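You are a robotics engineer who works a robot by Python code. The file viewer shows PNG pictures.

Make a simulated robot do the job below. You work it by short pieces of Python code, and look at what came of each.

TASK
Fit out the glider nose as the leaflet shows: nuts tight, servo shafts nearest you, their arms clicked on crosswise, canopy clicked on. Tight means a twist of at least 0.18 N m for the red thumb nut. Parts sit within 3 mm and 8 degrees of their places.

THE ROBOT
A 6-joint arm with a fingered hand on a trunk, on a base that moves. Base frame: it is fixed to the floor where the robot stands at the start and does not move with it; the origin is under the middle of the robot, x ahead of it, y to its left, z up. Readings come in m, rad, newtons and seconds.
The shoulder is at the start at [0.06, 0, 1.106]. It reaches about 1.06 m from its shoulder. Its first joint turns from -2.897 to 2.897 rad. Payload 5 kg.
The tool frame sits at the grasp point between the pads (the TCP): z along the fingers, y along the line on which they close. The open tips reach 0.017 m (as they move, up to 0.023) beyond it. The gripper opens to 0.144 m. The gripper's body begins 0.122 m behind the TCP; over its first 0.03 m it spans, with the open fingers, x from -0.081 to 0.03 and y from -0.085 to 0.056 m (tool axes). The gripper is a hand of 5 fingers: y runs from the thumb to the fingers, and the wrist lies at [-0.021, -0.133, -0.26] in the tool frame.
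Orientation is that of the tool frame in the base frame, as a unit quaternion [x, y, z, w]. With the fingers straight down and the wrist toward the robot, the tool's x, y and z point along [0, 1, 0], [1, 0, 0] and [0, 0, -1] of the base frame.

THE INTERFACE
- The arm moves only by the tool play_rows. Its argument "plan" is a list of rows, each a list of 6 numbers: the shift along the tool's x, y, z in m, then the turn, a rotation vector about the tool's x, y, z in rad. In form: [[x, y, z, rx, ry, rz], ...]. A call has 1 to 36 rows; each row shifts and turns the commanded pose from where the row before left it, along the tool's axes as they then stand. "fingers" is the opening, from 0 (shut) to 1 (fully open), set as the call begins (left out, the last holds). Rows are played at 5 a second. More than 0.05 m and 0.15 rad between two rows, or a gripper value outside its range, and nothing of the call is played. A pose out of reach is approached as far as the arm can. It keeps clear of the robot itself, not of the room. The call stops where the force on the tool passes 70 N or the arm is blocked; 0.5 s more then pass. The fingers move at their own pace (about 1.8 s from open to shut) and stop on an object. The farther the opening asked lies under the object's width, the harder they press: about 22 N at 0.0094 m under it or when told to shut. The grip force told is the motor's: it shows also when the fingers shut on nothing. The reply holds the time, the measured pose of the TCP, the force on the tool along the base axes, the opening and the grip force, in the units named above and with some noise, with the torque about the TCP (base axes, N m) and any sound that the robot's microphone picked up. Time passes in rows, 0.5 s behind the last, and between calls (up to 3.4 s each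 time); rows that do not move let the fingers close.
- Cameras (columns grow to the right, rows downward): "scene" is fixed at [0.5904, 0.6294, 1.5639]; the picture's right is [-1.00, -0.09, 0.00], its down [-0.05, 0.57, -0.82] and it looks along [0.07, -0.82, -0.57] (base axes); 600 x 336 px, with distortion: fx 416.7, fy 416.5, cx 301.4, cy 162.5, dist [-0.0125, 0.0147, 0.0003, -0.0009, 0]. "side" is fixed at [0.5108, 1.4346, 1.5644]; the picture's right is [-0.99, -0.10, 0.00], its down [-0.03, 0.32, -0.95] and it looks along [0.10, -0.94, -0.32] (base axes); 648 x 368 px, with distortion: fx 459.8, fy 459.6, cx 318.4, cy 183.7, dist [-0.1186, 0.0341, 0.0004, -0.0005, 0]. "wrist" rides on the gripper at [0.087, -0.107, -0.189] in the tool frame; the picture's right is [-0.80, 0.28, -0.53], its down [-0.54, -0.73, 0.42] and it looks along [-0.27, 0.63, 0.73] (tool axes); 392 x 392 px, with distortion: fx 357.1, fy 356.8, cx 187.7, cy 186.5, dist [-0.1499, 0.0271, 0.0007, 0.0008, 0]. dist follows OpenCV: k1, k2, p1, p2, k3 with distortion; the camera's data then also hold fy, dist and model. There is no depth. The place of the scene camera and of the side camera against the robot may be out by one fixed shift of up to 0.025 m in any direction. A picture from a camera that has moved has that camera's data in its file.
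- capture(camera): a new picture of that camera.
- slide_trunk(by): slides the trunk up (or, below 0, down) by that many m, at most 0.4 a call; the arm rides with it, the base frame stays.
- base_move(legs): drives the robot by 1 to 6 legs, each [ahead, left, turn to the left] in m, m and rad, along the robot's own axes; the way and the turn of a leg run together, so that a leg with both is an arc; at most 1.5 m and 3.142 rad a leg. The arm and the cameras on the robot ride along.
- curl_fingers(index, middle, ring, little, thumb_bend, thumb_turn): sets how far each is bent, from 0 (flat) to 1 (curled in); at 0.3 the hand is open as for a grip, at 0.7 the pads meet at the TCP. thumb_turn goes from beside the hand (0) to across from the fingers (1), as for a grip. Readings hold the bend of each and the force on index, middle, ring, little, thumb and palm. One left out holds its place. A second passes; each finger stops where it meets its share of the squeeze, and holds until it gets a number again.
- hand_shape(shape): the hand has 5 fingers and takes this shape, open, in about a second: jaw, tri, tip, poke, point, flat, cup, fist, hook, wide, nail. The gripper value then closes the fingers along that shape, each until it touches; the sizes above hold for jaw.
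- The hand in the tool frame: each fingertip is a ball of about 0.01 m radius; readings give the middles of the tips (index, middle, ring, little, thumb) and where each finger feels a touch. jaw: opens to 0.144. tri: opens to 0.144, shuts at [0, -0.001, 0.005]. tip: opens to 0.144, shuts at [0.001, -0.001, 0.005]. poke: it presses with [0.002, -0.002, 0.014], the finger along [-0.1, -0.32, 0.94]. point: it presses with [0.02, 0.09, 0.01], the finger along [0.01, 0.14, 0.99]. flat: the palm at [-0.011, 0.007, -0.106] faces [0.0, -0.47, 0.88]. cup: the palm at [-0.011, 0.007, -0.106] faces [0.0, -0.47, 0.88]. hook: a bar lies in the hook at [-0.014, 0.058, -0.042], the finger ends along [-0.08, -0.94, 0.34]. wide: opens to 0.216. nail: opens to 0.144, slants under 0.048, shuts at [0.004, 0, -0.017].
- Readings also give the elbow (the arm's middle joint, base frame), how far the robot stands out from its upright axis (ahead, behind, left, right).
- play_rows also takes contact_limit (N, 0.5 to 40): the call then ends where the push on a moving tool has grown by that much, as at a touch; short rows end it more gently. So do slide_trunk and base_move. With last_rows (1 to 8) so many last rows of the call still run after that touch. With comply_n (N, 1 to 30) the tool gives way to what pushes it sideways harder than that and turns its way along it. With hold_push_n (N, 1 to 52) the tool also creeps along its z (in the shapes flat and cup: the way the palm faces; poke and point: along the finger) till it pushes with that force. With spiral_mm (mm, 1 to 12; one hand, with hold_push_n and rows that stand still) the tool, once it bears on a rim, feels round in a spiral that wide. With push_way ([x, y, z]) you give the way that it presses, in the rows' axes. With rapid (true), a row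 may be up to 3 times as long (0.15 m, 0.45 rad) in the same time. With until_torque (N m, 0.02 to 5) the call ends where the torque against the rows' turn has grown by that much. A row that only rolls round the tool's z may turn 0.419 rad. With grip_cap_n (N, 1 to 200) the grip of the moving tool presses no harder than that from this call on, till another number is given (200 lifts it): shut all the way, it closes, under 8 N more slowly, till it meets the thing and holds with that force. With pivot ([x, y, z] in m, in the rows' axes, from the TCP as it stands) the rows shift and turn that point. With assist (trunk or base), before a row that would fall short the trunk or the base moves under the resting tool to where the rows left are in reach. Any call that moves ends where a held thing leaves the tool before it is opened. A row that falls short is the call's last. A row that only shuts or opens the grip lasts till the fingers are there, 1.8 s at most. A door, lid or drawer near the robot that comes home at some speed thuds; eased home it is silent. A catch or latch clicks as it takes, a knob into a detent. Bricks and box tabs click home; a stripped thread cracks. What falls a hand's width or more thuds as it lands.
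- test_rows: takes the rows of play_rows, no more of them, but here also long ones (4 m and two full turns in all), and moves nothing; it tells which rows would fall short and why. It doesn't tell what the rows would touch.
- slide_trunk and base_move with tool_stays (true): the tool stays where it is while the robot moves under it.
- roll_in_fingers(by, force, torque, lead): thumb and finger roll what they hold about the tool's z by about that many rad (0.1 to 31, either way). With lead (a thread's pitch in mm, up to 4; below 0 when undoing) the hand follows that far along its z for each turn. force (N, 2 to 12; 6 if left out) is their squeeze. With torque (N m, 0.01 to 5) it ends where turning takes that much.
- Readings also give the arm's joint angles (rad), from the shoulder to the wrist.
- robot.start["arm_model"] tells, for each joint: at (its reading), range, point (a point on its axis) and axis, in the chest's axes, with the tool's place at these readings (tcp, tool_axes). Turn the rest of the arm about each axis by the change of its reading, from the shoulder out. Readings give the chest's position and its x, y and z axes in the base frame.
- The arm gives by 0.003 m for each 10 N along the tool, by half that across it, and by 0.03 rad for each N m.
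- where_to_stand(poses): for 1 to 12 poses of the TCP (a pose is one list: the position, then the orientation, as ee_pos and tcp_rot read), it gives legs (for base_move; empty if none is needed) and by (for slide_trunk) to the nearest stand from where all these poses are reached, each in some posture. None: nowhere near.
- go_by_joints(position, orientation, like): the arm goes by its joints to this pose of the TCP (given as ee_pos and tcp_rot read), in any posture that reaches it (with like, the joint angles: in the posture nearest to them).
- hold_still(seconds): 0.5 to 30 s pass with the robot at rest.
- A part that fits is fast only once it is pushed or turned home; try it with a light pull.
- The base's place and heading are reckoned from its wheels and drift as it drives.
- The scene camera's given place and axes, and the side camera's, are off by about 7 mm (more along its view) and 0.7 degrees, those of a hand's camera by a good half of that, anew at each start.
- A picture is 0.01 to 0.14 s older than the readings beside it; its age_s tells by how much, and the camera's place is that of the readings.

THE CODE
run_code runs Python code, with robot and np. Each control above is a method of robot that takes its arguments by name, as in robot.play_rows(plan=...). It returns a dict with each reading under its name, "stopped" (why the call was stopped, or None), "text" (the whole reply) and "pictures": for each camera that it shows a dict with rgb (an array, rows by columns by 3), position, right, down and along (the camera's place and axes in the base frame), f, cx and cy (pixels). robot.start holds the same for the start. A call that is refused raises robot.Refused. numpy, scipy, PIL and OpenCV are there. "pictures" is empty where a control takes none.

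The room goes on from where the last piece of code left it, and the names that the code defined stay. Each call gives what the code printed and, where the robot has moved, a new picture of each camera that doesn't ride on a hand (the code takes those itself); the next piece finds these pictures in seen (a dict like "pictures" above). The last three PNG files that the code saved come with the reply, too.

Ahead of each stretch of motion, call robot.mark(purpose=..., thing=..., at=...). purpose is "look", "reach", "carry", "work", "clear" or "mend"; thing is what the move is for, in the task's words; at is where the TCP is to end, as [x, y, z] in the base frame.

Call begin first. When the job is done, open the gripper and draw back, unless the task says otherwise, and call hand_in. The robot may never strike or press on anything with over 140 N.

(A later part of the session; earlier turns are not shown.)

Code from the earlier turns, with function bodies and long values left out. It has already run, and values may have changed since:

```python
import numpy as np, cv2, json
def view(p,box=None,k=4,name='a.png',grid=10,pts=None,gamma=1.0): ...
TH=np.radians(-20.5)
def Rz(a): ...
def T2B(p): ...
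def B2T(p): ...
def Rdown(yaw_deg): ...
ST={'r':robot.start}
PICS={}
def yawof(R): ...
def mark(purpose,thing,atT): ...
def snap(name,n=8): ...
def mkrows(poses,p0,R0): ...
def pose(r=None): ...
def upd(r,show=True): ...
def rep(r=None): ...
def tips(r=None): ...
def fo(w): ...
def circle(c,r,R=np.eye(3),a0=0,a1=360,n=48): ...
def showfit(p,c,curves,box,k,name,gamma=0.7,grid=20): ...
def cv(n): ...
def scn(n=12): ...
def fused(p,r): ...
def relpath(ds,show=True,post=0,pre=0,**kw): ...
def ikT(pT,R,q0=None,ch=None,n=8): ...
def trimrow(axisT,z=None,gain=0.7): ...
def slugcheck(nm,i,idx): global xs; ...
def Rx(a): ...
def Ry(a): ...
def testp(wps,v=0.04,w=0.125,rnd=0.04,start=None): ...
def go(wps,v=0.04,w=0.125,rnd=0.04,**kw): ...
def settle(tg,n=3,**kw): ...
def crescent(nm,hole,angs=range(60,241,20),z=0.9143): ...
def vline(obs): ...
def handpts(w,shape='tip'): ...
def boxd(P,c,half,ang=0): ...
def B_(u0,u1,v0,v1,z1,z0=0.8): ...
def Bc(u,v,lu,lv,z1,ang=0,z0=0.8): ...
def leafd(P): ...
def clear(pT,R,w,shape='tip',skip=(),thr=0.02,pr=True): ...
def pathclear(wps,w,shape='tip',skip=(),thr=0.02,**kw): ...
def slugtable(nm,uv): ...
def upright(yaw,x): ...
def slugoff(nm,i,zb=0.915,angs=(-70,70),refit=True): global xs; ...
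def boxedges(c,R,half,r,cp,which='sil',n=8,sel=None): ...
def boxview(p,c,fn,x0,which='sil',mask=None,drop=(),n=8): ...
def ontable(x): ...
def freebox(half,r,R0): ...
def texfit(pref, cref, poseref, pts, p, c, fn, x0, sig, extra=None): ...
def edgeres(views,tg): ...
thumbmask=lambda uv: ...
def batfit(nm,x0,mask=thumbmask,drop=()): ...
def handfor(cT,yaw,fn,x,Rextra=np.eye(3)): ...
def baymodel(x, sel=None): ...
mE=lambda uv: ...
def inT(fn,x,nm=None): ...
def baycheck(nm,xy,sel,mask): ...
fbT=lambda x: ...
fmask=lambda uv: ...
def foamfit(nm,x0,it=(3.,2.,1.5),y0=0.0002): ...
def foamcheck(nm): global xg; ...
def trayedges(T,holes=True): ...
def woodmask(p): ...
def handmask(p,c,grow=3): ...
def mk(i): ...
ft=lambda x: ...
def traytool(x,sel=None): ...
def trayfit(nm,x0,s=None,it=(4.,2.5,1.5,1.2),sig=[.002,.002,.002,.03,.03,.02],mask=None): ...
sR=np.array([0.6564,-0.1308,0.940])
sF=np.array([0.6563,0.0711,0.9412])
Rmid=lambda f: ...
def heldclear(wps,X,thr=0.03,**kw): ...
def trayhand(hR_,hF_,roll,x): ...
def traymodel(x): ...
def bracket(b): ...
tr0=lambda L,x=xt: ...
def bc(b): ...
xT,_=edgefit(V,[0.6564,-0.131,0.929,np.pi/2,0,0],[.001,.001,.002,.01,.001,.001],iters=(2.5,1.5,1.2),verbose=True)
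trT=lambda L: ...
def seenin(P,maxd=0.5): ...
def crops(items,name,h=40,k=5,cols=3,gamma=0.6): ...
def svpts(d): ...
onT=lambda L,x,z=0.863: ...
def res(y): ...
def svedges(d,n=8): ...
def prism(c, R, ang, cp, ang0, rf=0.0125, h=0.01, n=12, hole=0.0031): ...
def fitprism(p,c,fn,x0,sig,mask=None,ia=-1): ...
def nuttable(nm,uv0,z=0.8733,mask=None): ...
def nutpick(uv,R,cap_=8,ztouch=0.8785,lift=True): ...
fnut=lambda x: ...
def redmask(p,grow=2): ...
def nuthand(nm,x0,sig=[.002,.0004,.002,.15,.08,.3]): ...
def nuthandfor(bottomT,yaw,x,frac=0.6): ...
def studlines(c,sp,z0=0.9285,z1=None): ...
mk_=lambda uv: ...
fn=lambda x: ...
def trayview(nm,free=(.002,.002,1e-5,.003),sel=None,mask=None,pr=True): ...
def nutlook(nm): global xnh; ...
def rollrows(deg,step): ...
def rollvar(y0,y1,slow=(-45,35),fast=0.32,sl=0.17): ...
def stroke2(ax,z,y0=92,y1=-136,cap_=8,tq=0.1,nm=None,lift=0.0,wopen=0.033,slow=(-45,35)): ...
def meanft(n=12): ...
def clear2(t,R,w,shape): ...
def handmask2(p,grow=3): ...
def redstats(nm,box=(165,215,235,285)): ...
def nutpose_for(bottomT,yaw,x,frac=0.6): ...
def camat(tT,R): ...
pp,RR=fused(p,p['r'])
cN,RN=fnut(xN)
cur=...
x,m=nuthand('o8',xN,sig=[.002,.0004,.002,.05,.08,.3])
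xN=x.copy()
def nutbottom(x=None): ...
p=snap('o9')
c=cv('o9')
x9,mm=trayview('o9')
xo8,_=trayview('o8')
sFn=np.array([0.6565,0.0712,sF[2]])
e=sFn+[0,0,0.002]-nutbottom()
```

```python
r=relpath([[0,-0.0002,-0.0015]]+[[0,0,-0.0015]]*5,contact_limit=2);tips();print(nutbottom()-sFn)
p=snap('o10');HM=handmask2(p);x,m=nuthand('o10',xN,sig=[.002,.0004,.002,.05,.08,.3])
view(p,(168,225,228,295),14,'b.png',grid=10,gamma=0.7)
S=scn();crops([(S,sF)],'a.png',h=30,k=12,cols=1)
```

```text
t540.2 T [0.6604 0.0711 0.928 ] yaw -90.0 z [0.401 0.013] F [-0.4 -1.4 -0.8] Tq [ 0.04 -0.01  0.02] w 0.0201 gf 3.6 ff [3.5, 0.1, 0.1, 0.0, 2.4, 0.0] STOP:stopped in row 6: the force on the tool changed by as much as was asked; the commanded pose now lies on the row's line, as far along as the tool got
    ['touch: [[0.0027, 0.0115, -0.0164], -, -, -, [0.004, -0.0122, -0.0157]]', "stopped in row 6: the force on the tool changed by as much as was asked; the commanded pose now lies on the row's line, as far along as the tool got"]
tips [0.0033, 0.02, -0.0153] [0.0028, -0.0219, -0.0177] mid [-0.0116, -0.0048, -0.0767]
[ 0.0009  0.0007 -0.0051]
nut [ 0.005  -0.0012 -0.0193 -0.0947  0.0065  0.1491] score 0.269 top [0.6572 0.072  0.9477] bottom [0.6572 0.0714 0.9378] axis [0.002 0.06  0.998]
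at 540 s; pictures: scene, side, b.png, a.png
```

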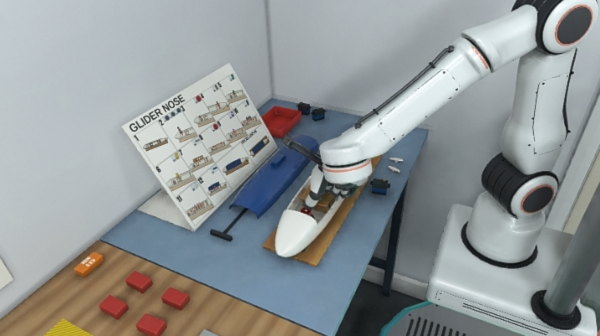

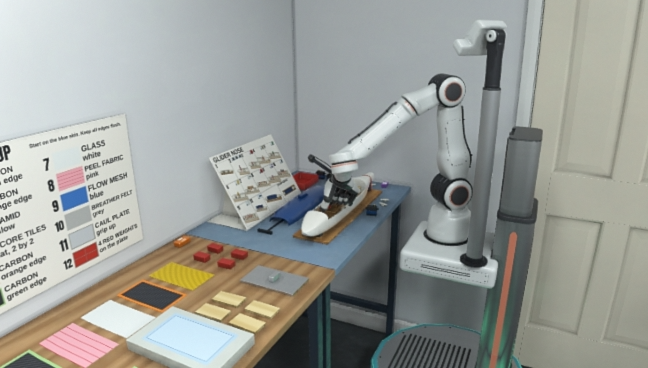

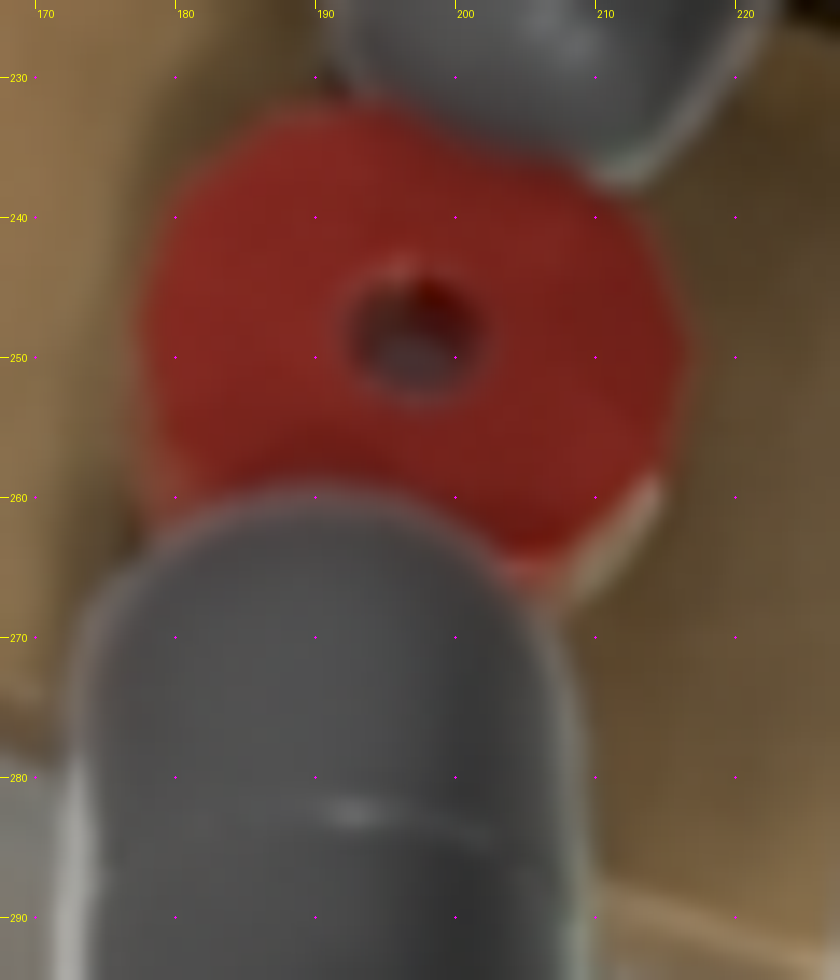

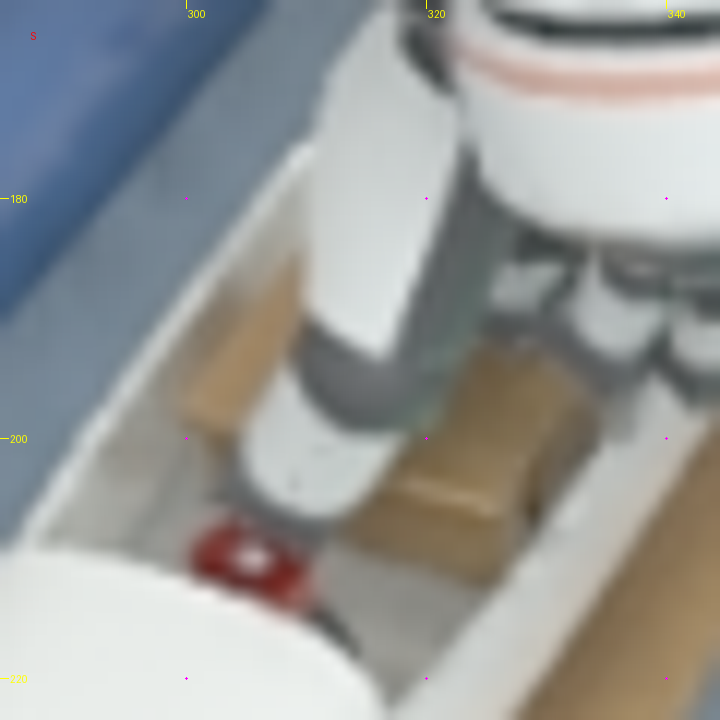

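```python
mark('reach','red nut',[sF[0],sF[1],0.949])
r=upd(robot.play_rows(plan=[[0.]*6],fingers=fo(0.029)),False)
pT=B2T(pose()[0])
wps=[(pT+[0,0,0.022],None),([sF[0],sF[1],0.985],Rdown(-45)),]
r=go(wps,v=0.02,w=0.14,rnd=0.01);snap('o11')
r=upd(robot.hand_shape(shape='tip'));snap('o12')
for z in (0.955,0.944):
    q=np.array(ST['r']['joint angles']);out=[]
    for yw in list(range(-45,125,15)):
        q=ikT([sF[0],sF[1],z],Rdown(yw),q);out.append((yw,np.round(q[[1,4,6]],2).tolist()))
    print(out)
view(PICS['o12'],None,3,'a.png',grid=50,gamma=0.7)
```

```text
t543.9 T [0.6553 0.0712 0.9834] yaw -44.7 z [-0.    -0.005] F [-0.6 -0.4  0.1] Tq [ 0.06  0.02 -0.02] w 0.0276 gf 0.0 ff [0.0, 0.0, 0.1, 0.1, 0.1, 0.0] 
t544.8 T [0.6553 0.0714 0.9835] yaw -44.8 z [ 0.003 -0.005] F [ 0.   0.8 -0.4] Tq [-0.02 -0.02  0.  ] w 0.1317 gf 0.1 ff [0.0, 0.1, 0.0, 0.0, 0.1, 0.0] 
Traceback (most recent call last):
  File "code203", line 10, in <module>
    q=ikT([sF[0],sF[1],z],Rdown(yw),q);out.append((yw,np.round(q[[1,4,6]],2).tolist()))
                                                               ~^^^^^^^^^
TypeError: tuple indices must be integers or slices, not list
at 545 s; pictures: scene, side
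```

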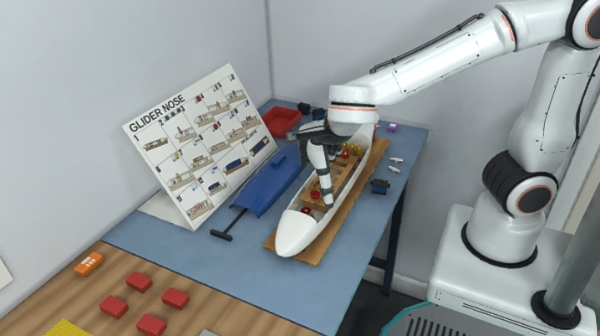

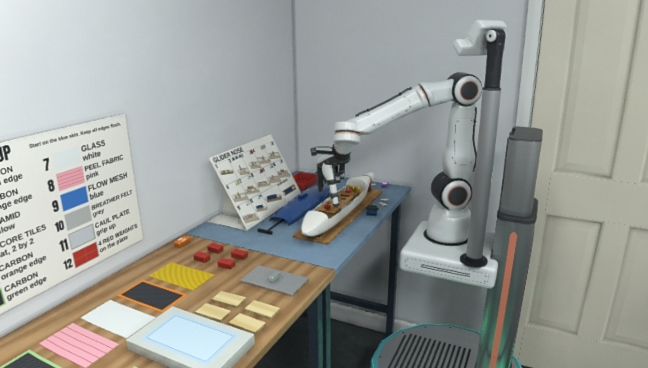

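```python
for z in (0.955,0.944):
    q=np.array(ST['r']['joint angles']);out=[]
    for yw in list(range(-45,140,15)):
        q=ikT([sF[0],sF[1],z],Rdown(yw),q)[0];out.append((yw,np.round(q[[1,4,5,6]],2).tolist()))
    q=np.array(ST['r']['joint angles'])
    for yw in list(range(-60,-180,-15)):
        q=ikT([sF[0],sF[1],z],Rdown(yw),q)[0];out.append((yw,np.round(q[[1,4,5,6]],2).tolist()))
    print(out)
print([(j['range']) for j in robot.start['arm_model']['joints']] if 'joints' in robot.start['arm_model'] else robot.start['arm_model'])
view(PICS['o12'],None,3,'a.png',grid=50,gamma=0.7)
o=nuttable('o12',sF[:2],z=0.946);o=nuttable('o11',sF[:2],z=0.946)
for yw in range(-150,130,20): print(yw,[clear2([sF[0],sF[1],z],Rdown(yw),w,'tip')[:2] for z,w in((0.949,0.033),(0.945,0.025))])
```

```text
[(-45, [-0.11, -1.09, 1.22, 1.4]), (-30, [-0.2, -1.03, 1.0, 1.23]), (-15, [-0.27, -0.88, 0.77, 0.96]), (0, [-0.31, -0.58, 0.58, 0.51]), (15, [-0.31, -0.07, 0.5, -0.21]), (30, [-0.27, 0.35, 0.6, -0.93]), (45, [-0.2, 0.5, 0.79, -1.42]), (60, [-0.11, 0.49, 1.01, -1.78]), (75, [-0.01, 0.41, 1.22, -2.06]), (90, [0.08, 0.3, 1.41, -2.31]), (105, [0.17, 0.16, 1.6, -2.54]), (120, [0.25, 0.01, 1.78, -2.77]), (135, [0.32, -0.15, 1.94, -3.0]), (-60, [-0.02, -1.11, 1.43, 1.53]), (-75, [0.08, -1.11, 1.62, 1.64]), (-90, [0.16, -1.1, 1.8, 1.73]), (-105, [0.25, -1.08, 1.96, 1.82]), (-120, [0.31, -1.05, 2.1, 1.91]), (-135, [0.37, -1.0, 2.22, 2.02]), (-150, [0.41, -0.93, 2.29, 2.16]), (-165, [0.43, -0.82, 2.32, 2.34])]
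[(-45, [-0.1, -1.09, 1.2, 1.43]), (-30, [-0.19, -1.04, 0.98, 1.26]), (-15, [-0.25, -0.9, 0.74, 1.0]), (0, [-0.29, -0.59, 0.54, 0.54]), (15, [-0.29, -0.05, 0.46, -0.21]), (30, [-0.25, 0.38, 0.57, -0.95]), (45, [-0.18, 0.53, 0.77, -1.45]), (60, [-0.09, 0.52, 0.98, -1.8]), (75, [0.0, 0.43, 1.19, -2.07]), (90, [0.09, 0.32, 1.39, -2.31]), (105, [0.18, 0.18, 1.57, -2.54]), (120, [0.26, 0.03, 1.75, -2.77]), (135, [0.33, -0.14, 1.91, -3.0]), (-60, [-0.0, -1.1, 1.4, 1.56]), (-75, [0.09, -1.1, 1.59, 1.66]), (-90, [0.18, -1.08, 1.77, 1.75]), (-105, [0.26, -1.06, 1.93, 1.84]), (-120, [0.32, -1.03, 2.07, 1.94]), (-135, [0.38, -0.98, 2.18, 2.05]), (-150, [0.42, -0.9, 2.25, 2.19]), (-165, [0.44, -0.79, 2.28, 2.37])]
{'at': [-0.89029, -0.24487, 0.0, 2.10958, -0.91543, 1.09432, 0.88383], 'range': [[-2.86234, 2.86234], [-1.46608, 2.05949], [0.0, 0.0], [0.03491, 2.56563], [-2.86234, 2.86234], [-2.86234, 2.86234], [-3.00197, 3.00197]], 'point': [[0.0598, -0.0009, -0.1714], [0.0598, -0.0011, 0.0003], [0.0436, -0.0212, 0.1032], [0.0297, -0.0385, 0.3529], [0.1159, 0.068, 0.3524], [0.2839, 0.2756, 0.2718], [0.326, 0.2757, 0.2159]], 'axis': [[0.0002, 0.001, -1.0], [-0.7773, 0.6291, 0.0005], [0.0, 0.0, 0.0], [-0.7773, 0.6291, 0.0005], [0.6022, 0.7442, -0.289], [-0.234, 0.5502, -0.8016], [0.6017, 0.0013, -0.7988]], 'slides': [False, False, False, False, False, False, False], 'tcp': [0.4171, 0.2973, 0.0116], 'tool_axes': [[-0.0004, 1.0, 0.0013], [1.0, 0.0004, -0.0002], [-0.0002, 0.0014, -1.0]]}
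nut [0.6565 0.072  0.946  0.076 ] score 0.313
nut [0.6565 0.0721 0.946  0.0789] score 0.294
-150 [[(8, 'brk1', 'idx1'), (9, 'formF', 'idx1')], [(4, 'formF', 'idx1'), (8, 'brk1', 'idx1')]]
-130 [[(2, 'brk1', 'idx1'), (13, 'formF', 'idx1')], [(2, 'brk1', 'idx1'), (8, 'formF', 'idx1')]]
-110 [[(-1, 'brk1', 'idx1'), (13, 'brk2', 'idx1')], [(0, 'brk1', 'idx1'), (9, 'studF', 'idx1')]]
-90 [[(5, 'brk1', 'idx1'), (5, 'brk2', 'idx1')], [(4, 'brk1', 'idx1'), (4, 'brk2', 'idx1')]]
-70 [[(-1, 'brk2', 'idx1'), (13, 'brk1', 'idx1')], [(0, 'brk2', 'idx1'), (9, 'studF', 'idx1')]]
-50 [[(2, 'brk2', 'idx1'), (13, 'formF', 'idx1')], [(2, 'brk2', 'idx1'), (8, 'formF', 'idx1')]]
-30 [[(8, 'brk2', 'idx1'), (9, 'formF', 'idx1')], [(4, 'formF', 'idx1'), (8, 'brk2', 'idx1')]]
-10 [[(7, 'formF', 'idx1'), (14, 'studF', 'idx1')], [(3, 'formF', 'idx1'), (10, 'studF', 'idx1')]]
10 [[(7, 'formF', 'idx1'), (14, 'studF', 'idx1')], [(3, 'formF', 'idx1'), (10, 'studF', 'idx1')]]
30 [[(8, 'brk1', 'th1'), (9, 'formF', 'idx1')], [(4, 'formF', 'idx1'), (8, 'brk1', 'th1')]]
50 [[(2, 'brk1', 'th1'), (13, 'formF', 'idx1')], [(3, 'brk1', 'th1'), (8, 'formF', 'idx1')]]
70 [[(0, 'brk1', 'th1'), (13, 'brk2', 'th1')], [(0, 'brk1', 'th1'), (9, 'studF', 'th1')]]
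90 [[(5, 'brk1', 'th1'), (5, 'brk2', 'th1')], [(5, 'brk1', 'th1'), (5, 'brk2', 'th1')]]
110 [[(0, 'brk2', 'th1'), (13, 'brk1', 'th1')], [(0, 'brk2', 'th1'), (9, 'studF', 'th1')]]
at 545 s; pictures: a.png
```

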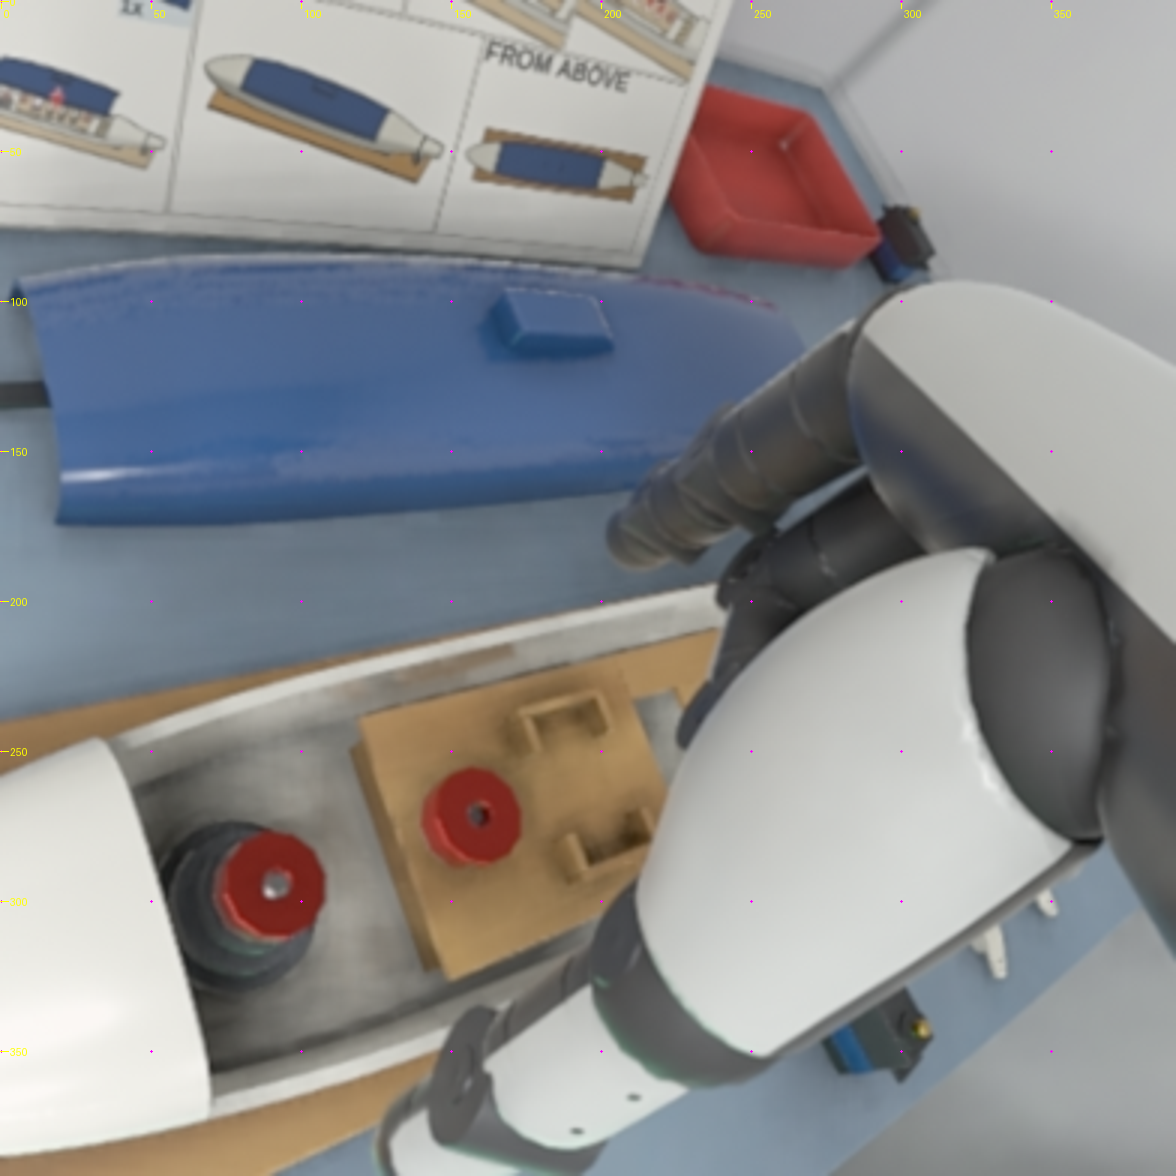

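```python
axF=np.array([0.6563,0.0714])
def fwd(y1=-150,cap_=8,tq=0.12,slow=(-20,50),ax=None,z=None):
    rows=[trimrow(ax,z,0.8) if ax is not None else [0.]*6,[0.]*6]+rollvar(yawof(pose()[1]),y1,slow)
    return upd(robot.play_rows(plan=rows,fingers=0.0,grip_cap_n=cap_,until_torque=tq))
def backs(ax,z,y0=92,lift=0.008,wopen=0.033):
    p0,R0=pose();pT=B2T(p0);yw=yawof(R0);yw=yw-360 if yw>170 else yw
    n=int(np.ceil(np.radians(y0-yw)/0.41));a=-np.radians(y0-yw)/n
    rows=[[0.]*6,[0,0,-lift,0,0,0.]]+[[0,0,0,0,0,float(a)]]*n+[[0,0,float(lift+pT[2]-z),0,0,0.]]
    return upd(robot.play_rows(plan=rows,fingers=fo(wopen)),False)
mark('work','red nut',[*axF,0.948])
p0,R0=pose();n=7;rows=[]
ps=[(T2B([*axF,z]),Rdown(y)) for z,y in zip([0.982,0.978,0.973,0.968,0.964,0.960,0.957,0.955,0.953],np.linspace(-45,92,10)[1:])]
rows=mkrows(ps,p0,R0);print(np.round(rows,3))
# pure rolls with small shifts are allowed up to 0.15 rad, so split where needed
ps=[(T2B([*axF,z]),Rdown(y)) for z,y in zip(np.linspace(0.9835,0.956,18)[1:],np.linspace(-45,92,18)[1:])]+[(T2B([*axF,0.951]),Rdown(92)),(T2B([*axF,0.948]),Rdown(92))]
r=upd(robot.play_rows(plan=mkrows(ps,p0,R0),fingers=fo(0.033)));snap('p1')
view(PICS['p1'],(120,160,280,320),6,'a.png',grid=50,gamma=0.7)
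```

```text
[[ 0.001  0.001  0.001  0.005  0.002 -0.263]
 [ 0.     0.     0.004  0.     0.    -0.266]
 [ 0.     0.     0.005  0.     0.    -0.266]
 [ 0.     0.     0.005  0.     0.    -0.266]
 [ 0.     0.     0.004  0.     0.    -0.266]
 [ 0.     0.     0.004  0.     0.    -0.266]
 [ 0.     0.     0.003  0.     0.    -0.266]
 [ 0.     0.     0.002  0.     0.    -0.266]
 [ 0.     0.     0.002  0.     0.    -0.266]]
t549.1 T [0.6568 0.0716 0.9481] yaw 92.0 z [-0.006  0.004] F [-0.4 -0.  -0.2] Tq [-0.03  0.01  0.  ] w 0.0342 gf 0.2 ff [0.1, 0.1, 0.0, 0.0, 0.0, 0.0]
at 549 s; pictures: scene, side, a.png
```

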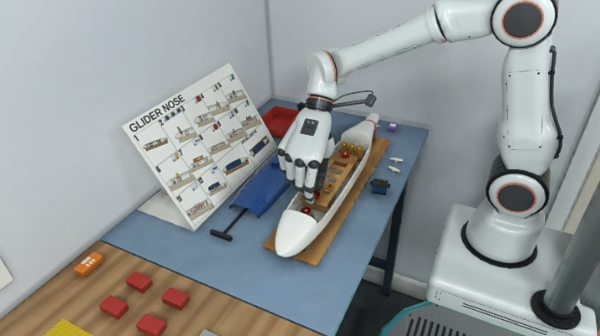

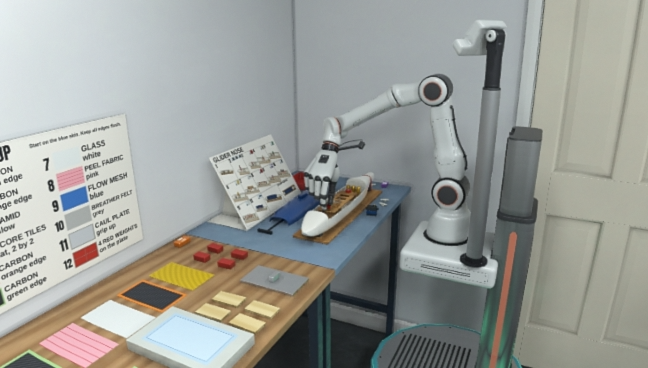

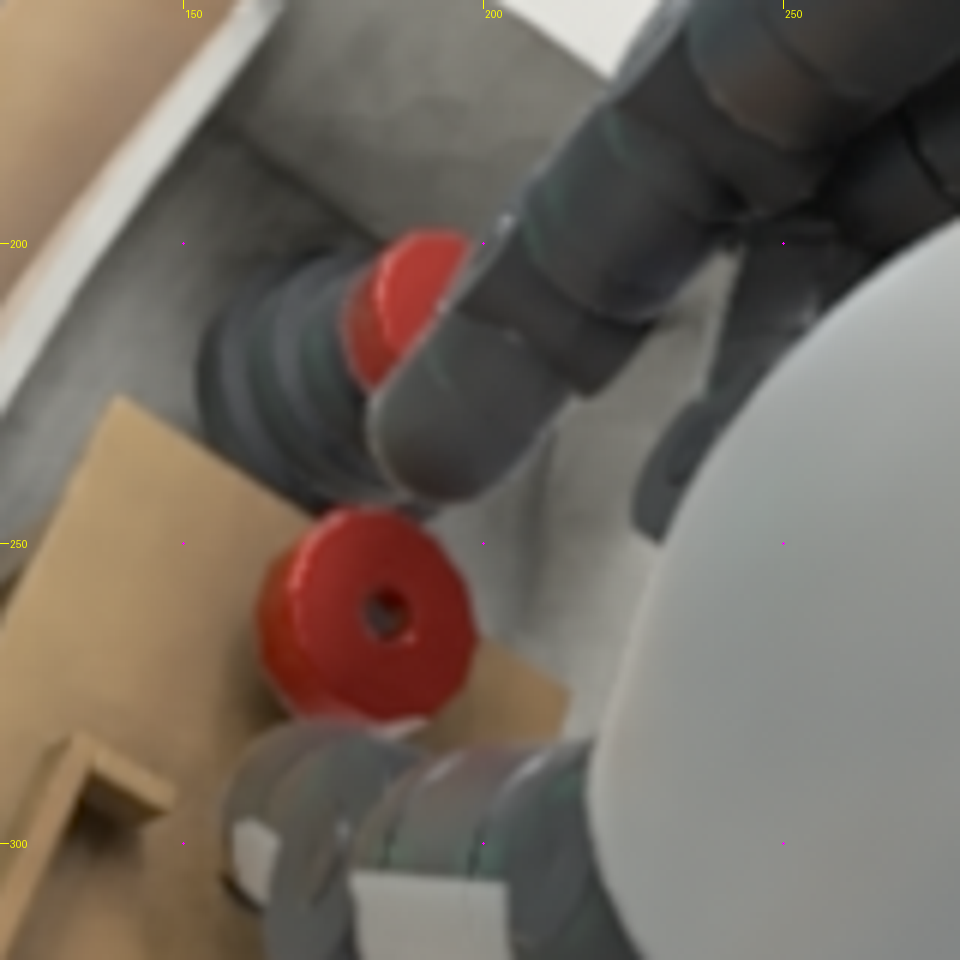

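```python
def nutz(nm):
    p=PICS[nm];hm=handmask2(p)
    x,m=fitprism(p,cv(nm),lambda x:(T2B([x[0],x[1],x[2]]),Rz(TH)),[axF[0],axF[1],0.944,0],[.0003,.0003,.003,.3],hm)
    return x
def strokeF(nm,z):
    r=fwd()
    if r['stopped']: return r
    r=backs(axF,z);snap(nm);rep();nutz(nm);return r
nutz('p1');r=strokeF('p2',0.9475)
view(PICS['p2'],(120,160,280,320),6,'a.png',grid=50,gamma=0.7)
```

```text
nut [0.6571 0.0709 0.9437 0.033 ] score 0.241
t554.0 T [0.6564 0.0708 0.9489] yaw -150.0 z [-0.003 -0.001] F [-1.9 -0.7 -0.2] Tq [ 0.03 -0.03  0.04] w 0.0211 gf 7.6 ff [6.6, 0.0, 0.0, 0.1, 5.8, 0.1] 
    ['touch: [[0.0007, 0.0113, 0.0071], -, -, -, [0.0013, -0.0129, 0.006]]']
t559.2 T [0.6573 0.0707 0.9485] yaw 92.5 z [-0.003  0.003] F [-0.1 -0.3  0.6] Tq [ 0.01  0.04 -0.01] w 0.0309 gf 0.1 ff [0.1, 0.0, 0.0, 0.1, 0.0, 0.1] 
nut [0.6569 0.0712 0.9434 0.0417] score 0.206
at 559 s; pictures: scene, side, a.png
```

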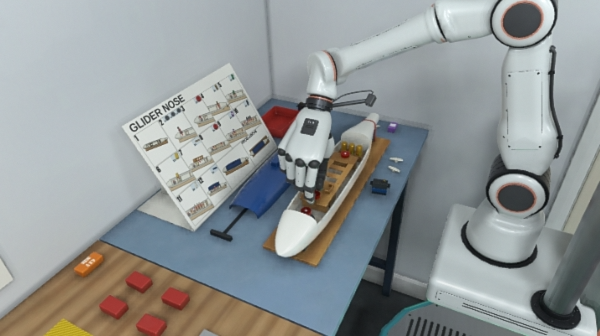

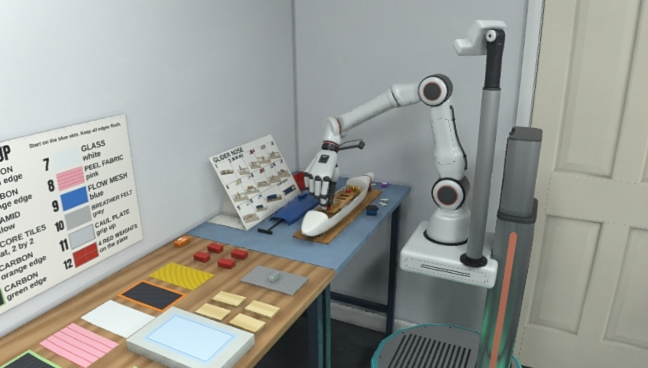

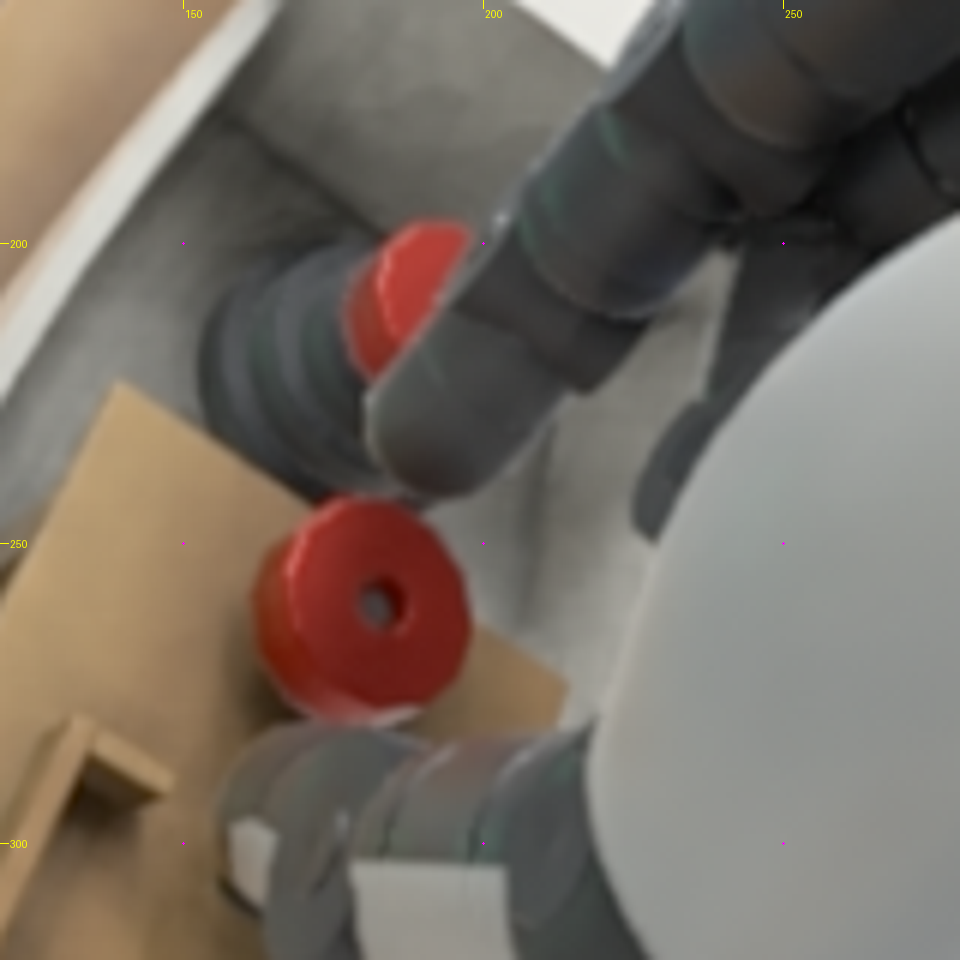

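```python
for i,z in ((3,0.947),(4,0.946),(5,0.9455)):
    r=strokeF('p%d'%i,z)
    if r['stopped']: break
crops([(n,[*axF,0.941]) for n in ('p2','p3','p4','p5') if n in PICS],'a.png',h=32,k=7,cols=2,gamma=0.7)
```

```text
t564.1 T [0.6568 0.0714 0.9477] yaw -150.1 z [-0.002 -0.   ] F [-2.5  1.2  1.5] Tq [ 0.11  0.02 -0.01] w 0.0191 gf 7.7 ff [8.0, 0.1, 0.1, 0.1, 8.1, 0.1] 
    ['touch: [[0.0015, 0.0121, 0.0062], -, -, -, [0.0016, -0.0119, 0.0058]]']
t569.4 T [0.6562 0.0704 0.9478] yaw 91.9 z [ 0.001 -0.002] F [-0.9 -0.2 -0.2] Tq [-0.01 -0.    0.  ] w 0.0315 gf 0.1 ff [0.1, 0.1, 0.0, 0.0, 0.1, 0.0] 
nut [0.6568 0.0712 0.9436 0.1071] score 0.237
t574.6 T [0.657  0.0707 0.9479] yaw -150.0 z [-0.006  0.   ] F [-1.   0.1  0.2] Tq [ 0.   -0.01  0.06] w 0.0163 gf 8.3 ff [7.7, 0.1, 0.0, 0.0, 7.1, 0.0] 
    ['touch: [[0.0015, 0.0119, 0.006], -, -, -, [-0.0008, -0.0127, 0.0065]]']
t580.2 T [0.6565 0.0706 0.9459] yaw 91.9 z [-0.003  0.003] F [-0.2 -0.1 -1.2] Tq [ 0.01 -0.03  0.  ] w 0.0338 gf 0.0 ff [0.0, 0.2, 0.1, 0.0, 0.1, 0.0] 
nut [0.657  0.0711 0.9438 0.286 ] score 0.294
t585.3 T [0.6572 0.0717 0.9447] yaw -149.5 z [ 0.002 -0.004] F [-0.6  0.8  4.7] Tq [0.01 0.   0.07] w 0.0241 gf 8.0 ff [9.6, 0.0, 0.0, 0.0, 8.4, 0.1] 
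    ['touch: [[0.0015, 0.0146, 0.0092], -, -, -, [0.001, -0.0149, 0.0066]]']
t591.1 T [0.6555 0.0712 0.9444] yaw 92.0 z [-0.003  0.003] F [-0.6  0.3  2.3] Tq [-0.03  0.06  0.02] w 0.0364 gf 0.0 ff [0.0, 0.0, 0.1, 0.0, 1.5, 0.0] 
    ['touch: [-, -, -, -, [0.0065, -0.032, 0.0167]]']
nut [0.6568 0.0712 0.9426 0.162 ] score 0.324
at 591 s; pictures: scene, side, a.png
```

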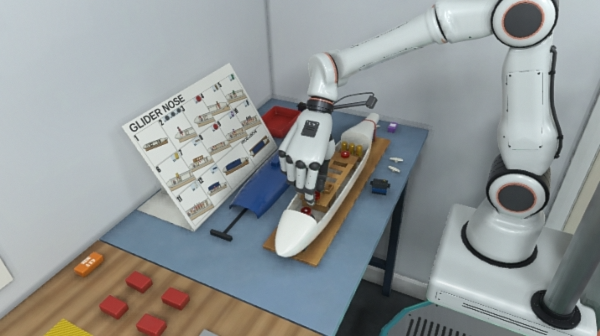

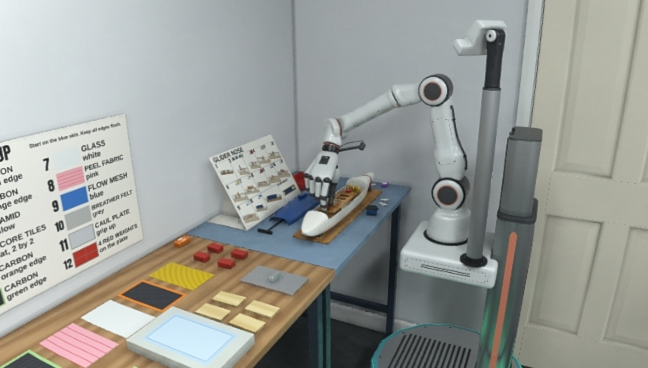

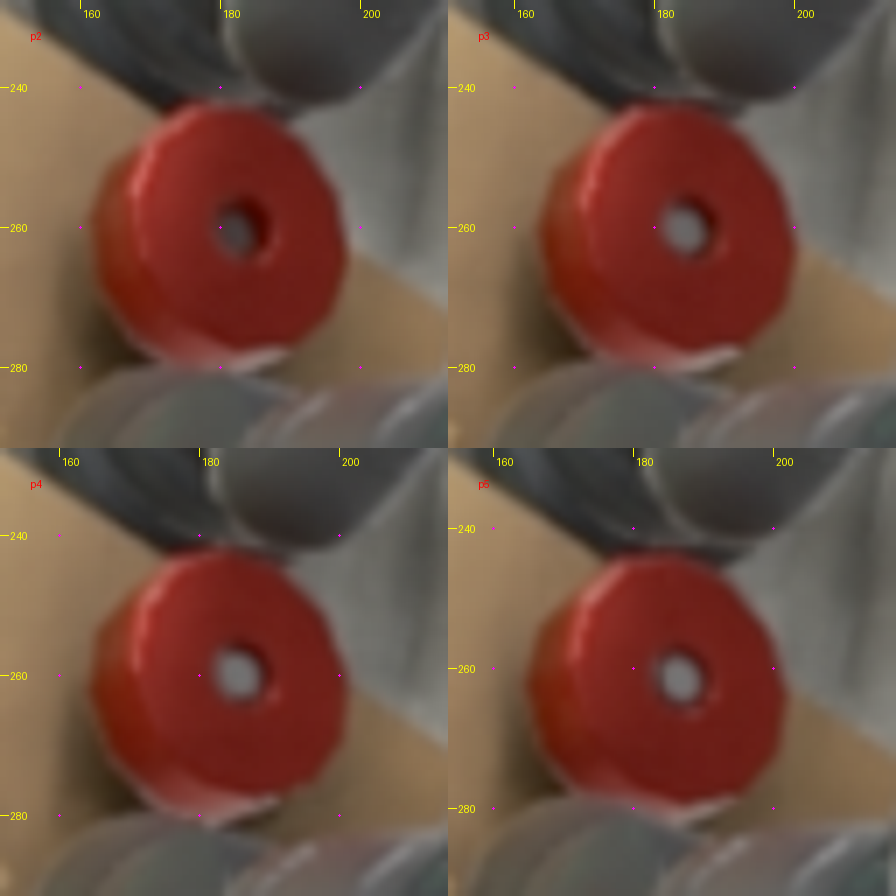

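```python
crops([(n,[*sR[:2],0.941]) for n in ('j2o','j3o','j4o','j5o','j6o','j7o','j8o','j9')]+[('p5',[*axF,0.941])],'a.png',h=28,k=6,cols=3,gamma=0.7)
for n in ('j2o','j3o','j4o','j5o','j6o','j7o','j8o','j8','j9'):
    r_=PICS[n]['r'];p_,R_=fused(PICS[n],r_);print(n,B2T(p_),round(yawof(R_)),r_['grip_width'],r_['gripper_force'],r_['ft_torque'])
```

```text
j2o [ 0.6575 -0.1307  0.9441] 92 0.0314 0.0 [0.04, 0.01, -0.02]
j3o [ 0.658  -0.13    0.9456] 92 0.0351 0.0 [0.01, 0.03, 0.0]
j4o [ 0.6559 -0.1309  0.9434] 92 0.033 0.0 [-0.03, 0.01, -0.01]
j5o [ 0.658  -0.1301  0.945 ] 92 0.0318 0.1 [-0.05, 0.0, 0.0]
j6o [ 0.6566 -0.1305  0.9438] 92 0.0308 0.1 [0.0, 0.02, -0.01]
j7o [ 0.6566 -0.1306  0.9454] 92 0.0337 0.2 [-0.03, 0.04, -0.02]
j8o [ 0.6545 -0.1272  0.9411] -93 0.0363 0.1 [0.02, -0.01, -0.04]
j8 [ 0.6558 -0.1316  0.9439] -93 0.0225 21.4 [0.05, -0.03, -0.11]
j9 [ 0.6561 -0.1319  0.9458] -142 0.0202 22.1 [0.02, -0.12, 0.33]
at 591 s; pictures: a.png
```

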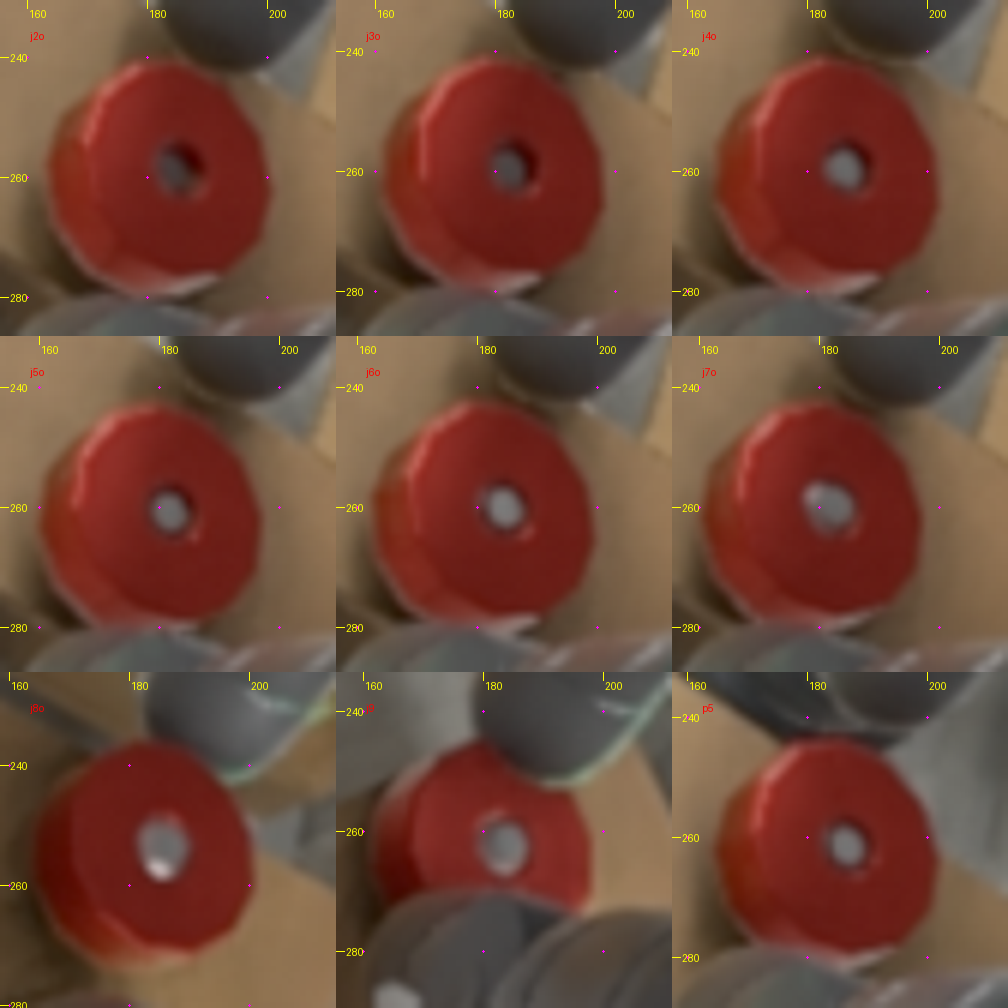

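```python
r=fwd(ax=axF,z=0.9462,tq=0.11)
if not r['stopped'] and abs(r['ft_torque'][2])<0.085:
    r=backs(axF,0.9463,lift=0.007);snap('p6');rep()
    r=fwd(ax=axF,z=0.946,tq=0.11);snap('p7')
crops([(n,[*axF,0.941]) for n in ('p5','p6','p7') if n in PICS],'a.png',h=28,k=6,cols=3,gamma=0.7)
```

```text
t595.7 T [0.6561 0.0699 0.9471] yaw -150.0 z [-0.005 -0.002] F [-0.6 -0.1  0.4] Tq [ 0.03 -0.02  0.02] w 0.0229 gf 3.7 ff [5.2, 0.0, 0.0, 0.0, 4.7, 0.0] 
    ['touch: [[-0.0008, 0.0124, 0.007], -, -, -, [-0.0004, -0.0127, 0.0071]]']
t601.0 T [0.6573 0.0712 0.9465] yaw 92.0 z [-0.001  0.   ] F [-0.1  0.6 -0.1] Tq [-0.02  0.    0.  ] w 0.0324 gf 0.1 ff [0.0, 0.0, 0.0, 0.0, 0.0, 0.0] 
t606.0 T [0.6567 0.0706 0.9461] yaw -149.9 z [-0.002 -0.003] F [-1.4  0.3  1. ] Tq [ 0.04 -0.04  0.02] w 0.0191 gf 8.4 ff [8.1, 0.0, 0.0, 0.0, 7.3, 0.1] 
    ['touch: [[0.0006, 0.0114, 0.0059], -, -, -, [0.0013, -0.012, 0.006]]']
at 606 s; pictures: scene, side, a.png
```

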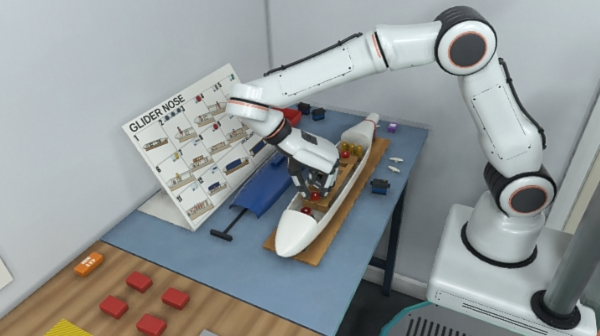

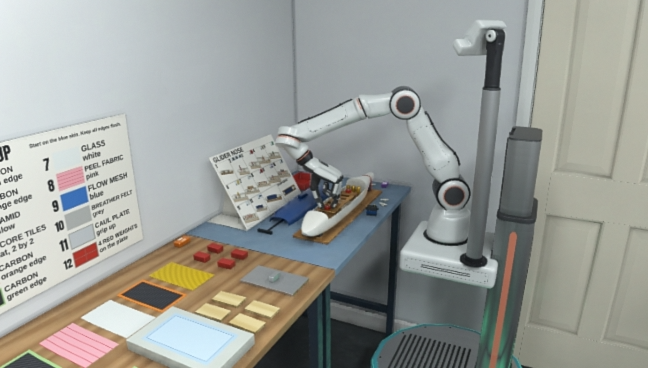

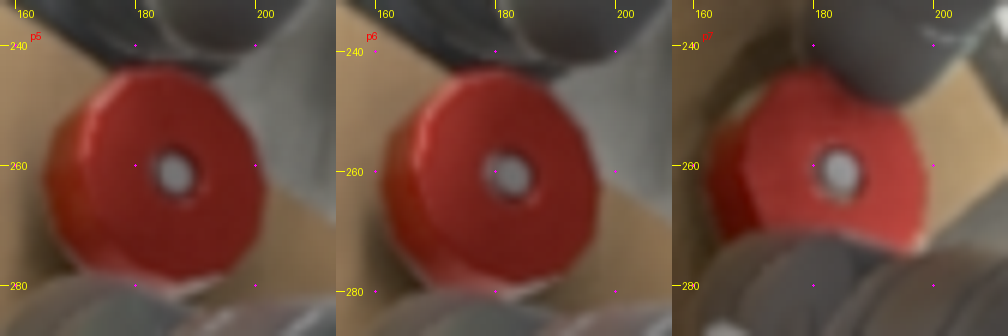

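```python
r=backs(axF,0.946,lift=0.007);snap('p8');rep()
r=fwd(ax=axF,z=0.9458,tq=0.11);snap('p9')
crops([(n,[*axF,0.941]) for n in ('p6','p8','p9') if n in PICS],'a.png',h=28,k=6,cols=3,gamma=0.7)
```

```text
t611.2 T [0.6539 0.0707 0.9454] yaw 92.5 z [-0.002  0.004] F [ 1.2 -0.1 -0.5] Tq [0.04 0.04 0.02] w 0.0338 gf 0.1 ff [0.1, 0.0, 0.0, 0.0, 0.0, 0.0] 
t615.6 T [0.6588 0.0701 0.9484] yaw -150.1 z [-0.003 -0.001] F [-0.3 -4.6  8.2] Tq [-0.04 -0.    0.1 ] w 0.0191 gf 5.0 ff [8.6, 0.0, 0.1, 0.0, 5.4, 0.0] 
    ['touch: [[-0.0013, 0.0128, 0.0092], -, -, -, [0.0005, -0.0118, 0.0087]]']
at 616 s; pictures: scene, side, a.png
```

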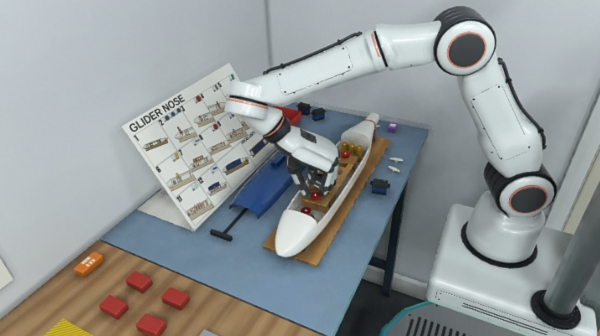

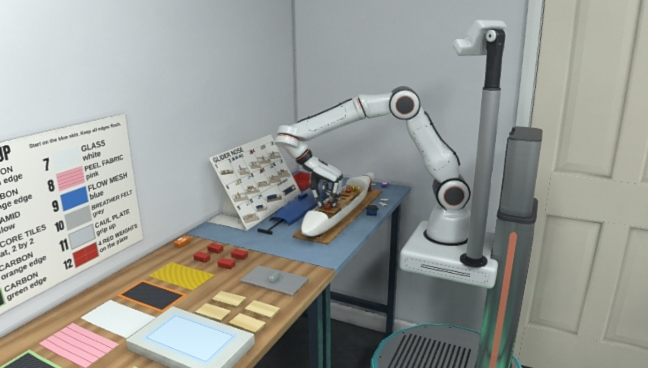

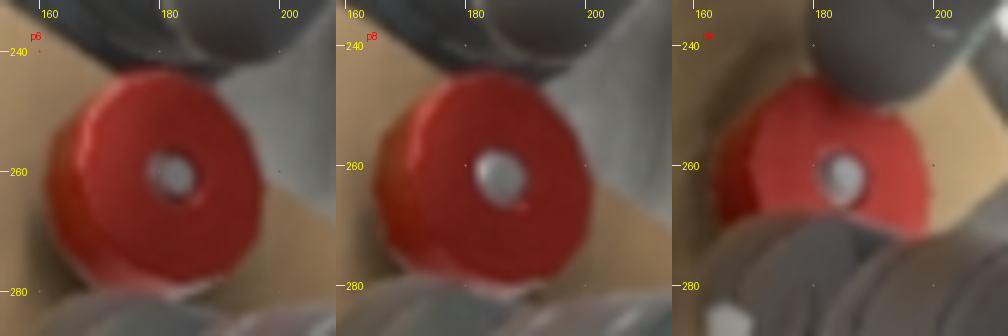

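```python
p0,R0=pose();n=8;a=-np.radians(15+150)/n
rows=[[0,0,-0.001,0,0,0.],[0,0,-0.007,0,0,0.]]+[[0,0,0,0,0,float(a)]]*n
r=upd(robot.play_rows(plan=rows,fingers=fo(0.033)));snap('p10');x=nutz('p10')
view(PICS['p10'],(120,160,280,320),6,'a.png',grid=50,gamma=0.7)
```

```text
t618.4 T [0.6571 0.0714 0.9542] yaw 15.0 z [-0.003 -0.001] F [-0.5  0.3 -0.9] Tq [-0.02 -0.02  0.02] w 0.0327 gf 0.0 ff [0.0, 0.0, 0.1, 0.1, 0.0, 0.1] 
nut [0.6562 0.0715 0.9402 0.1181] score 0.189
at 618 s; pictures: scene, side, a.png
```

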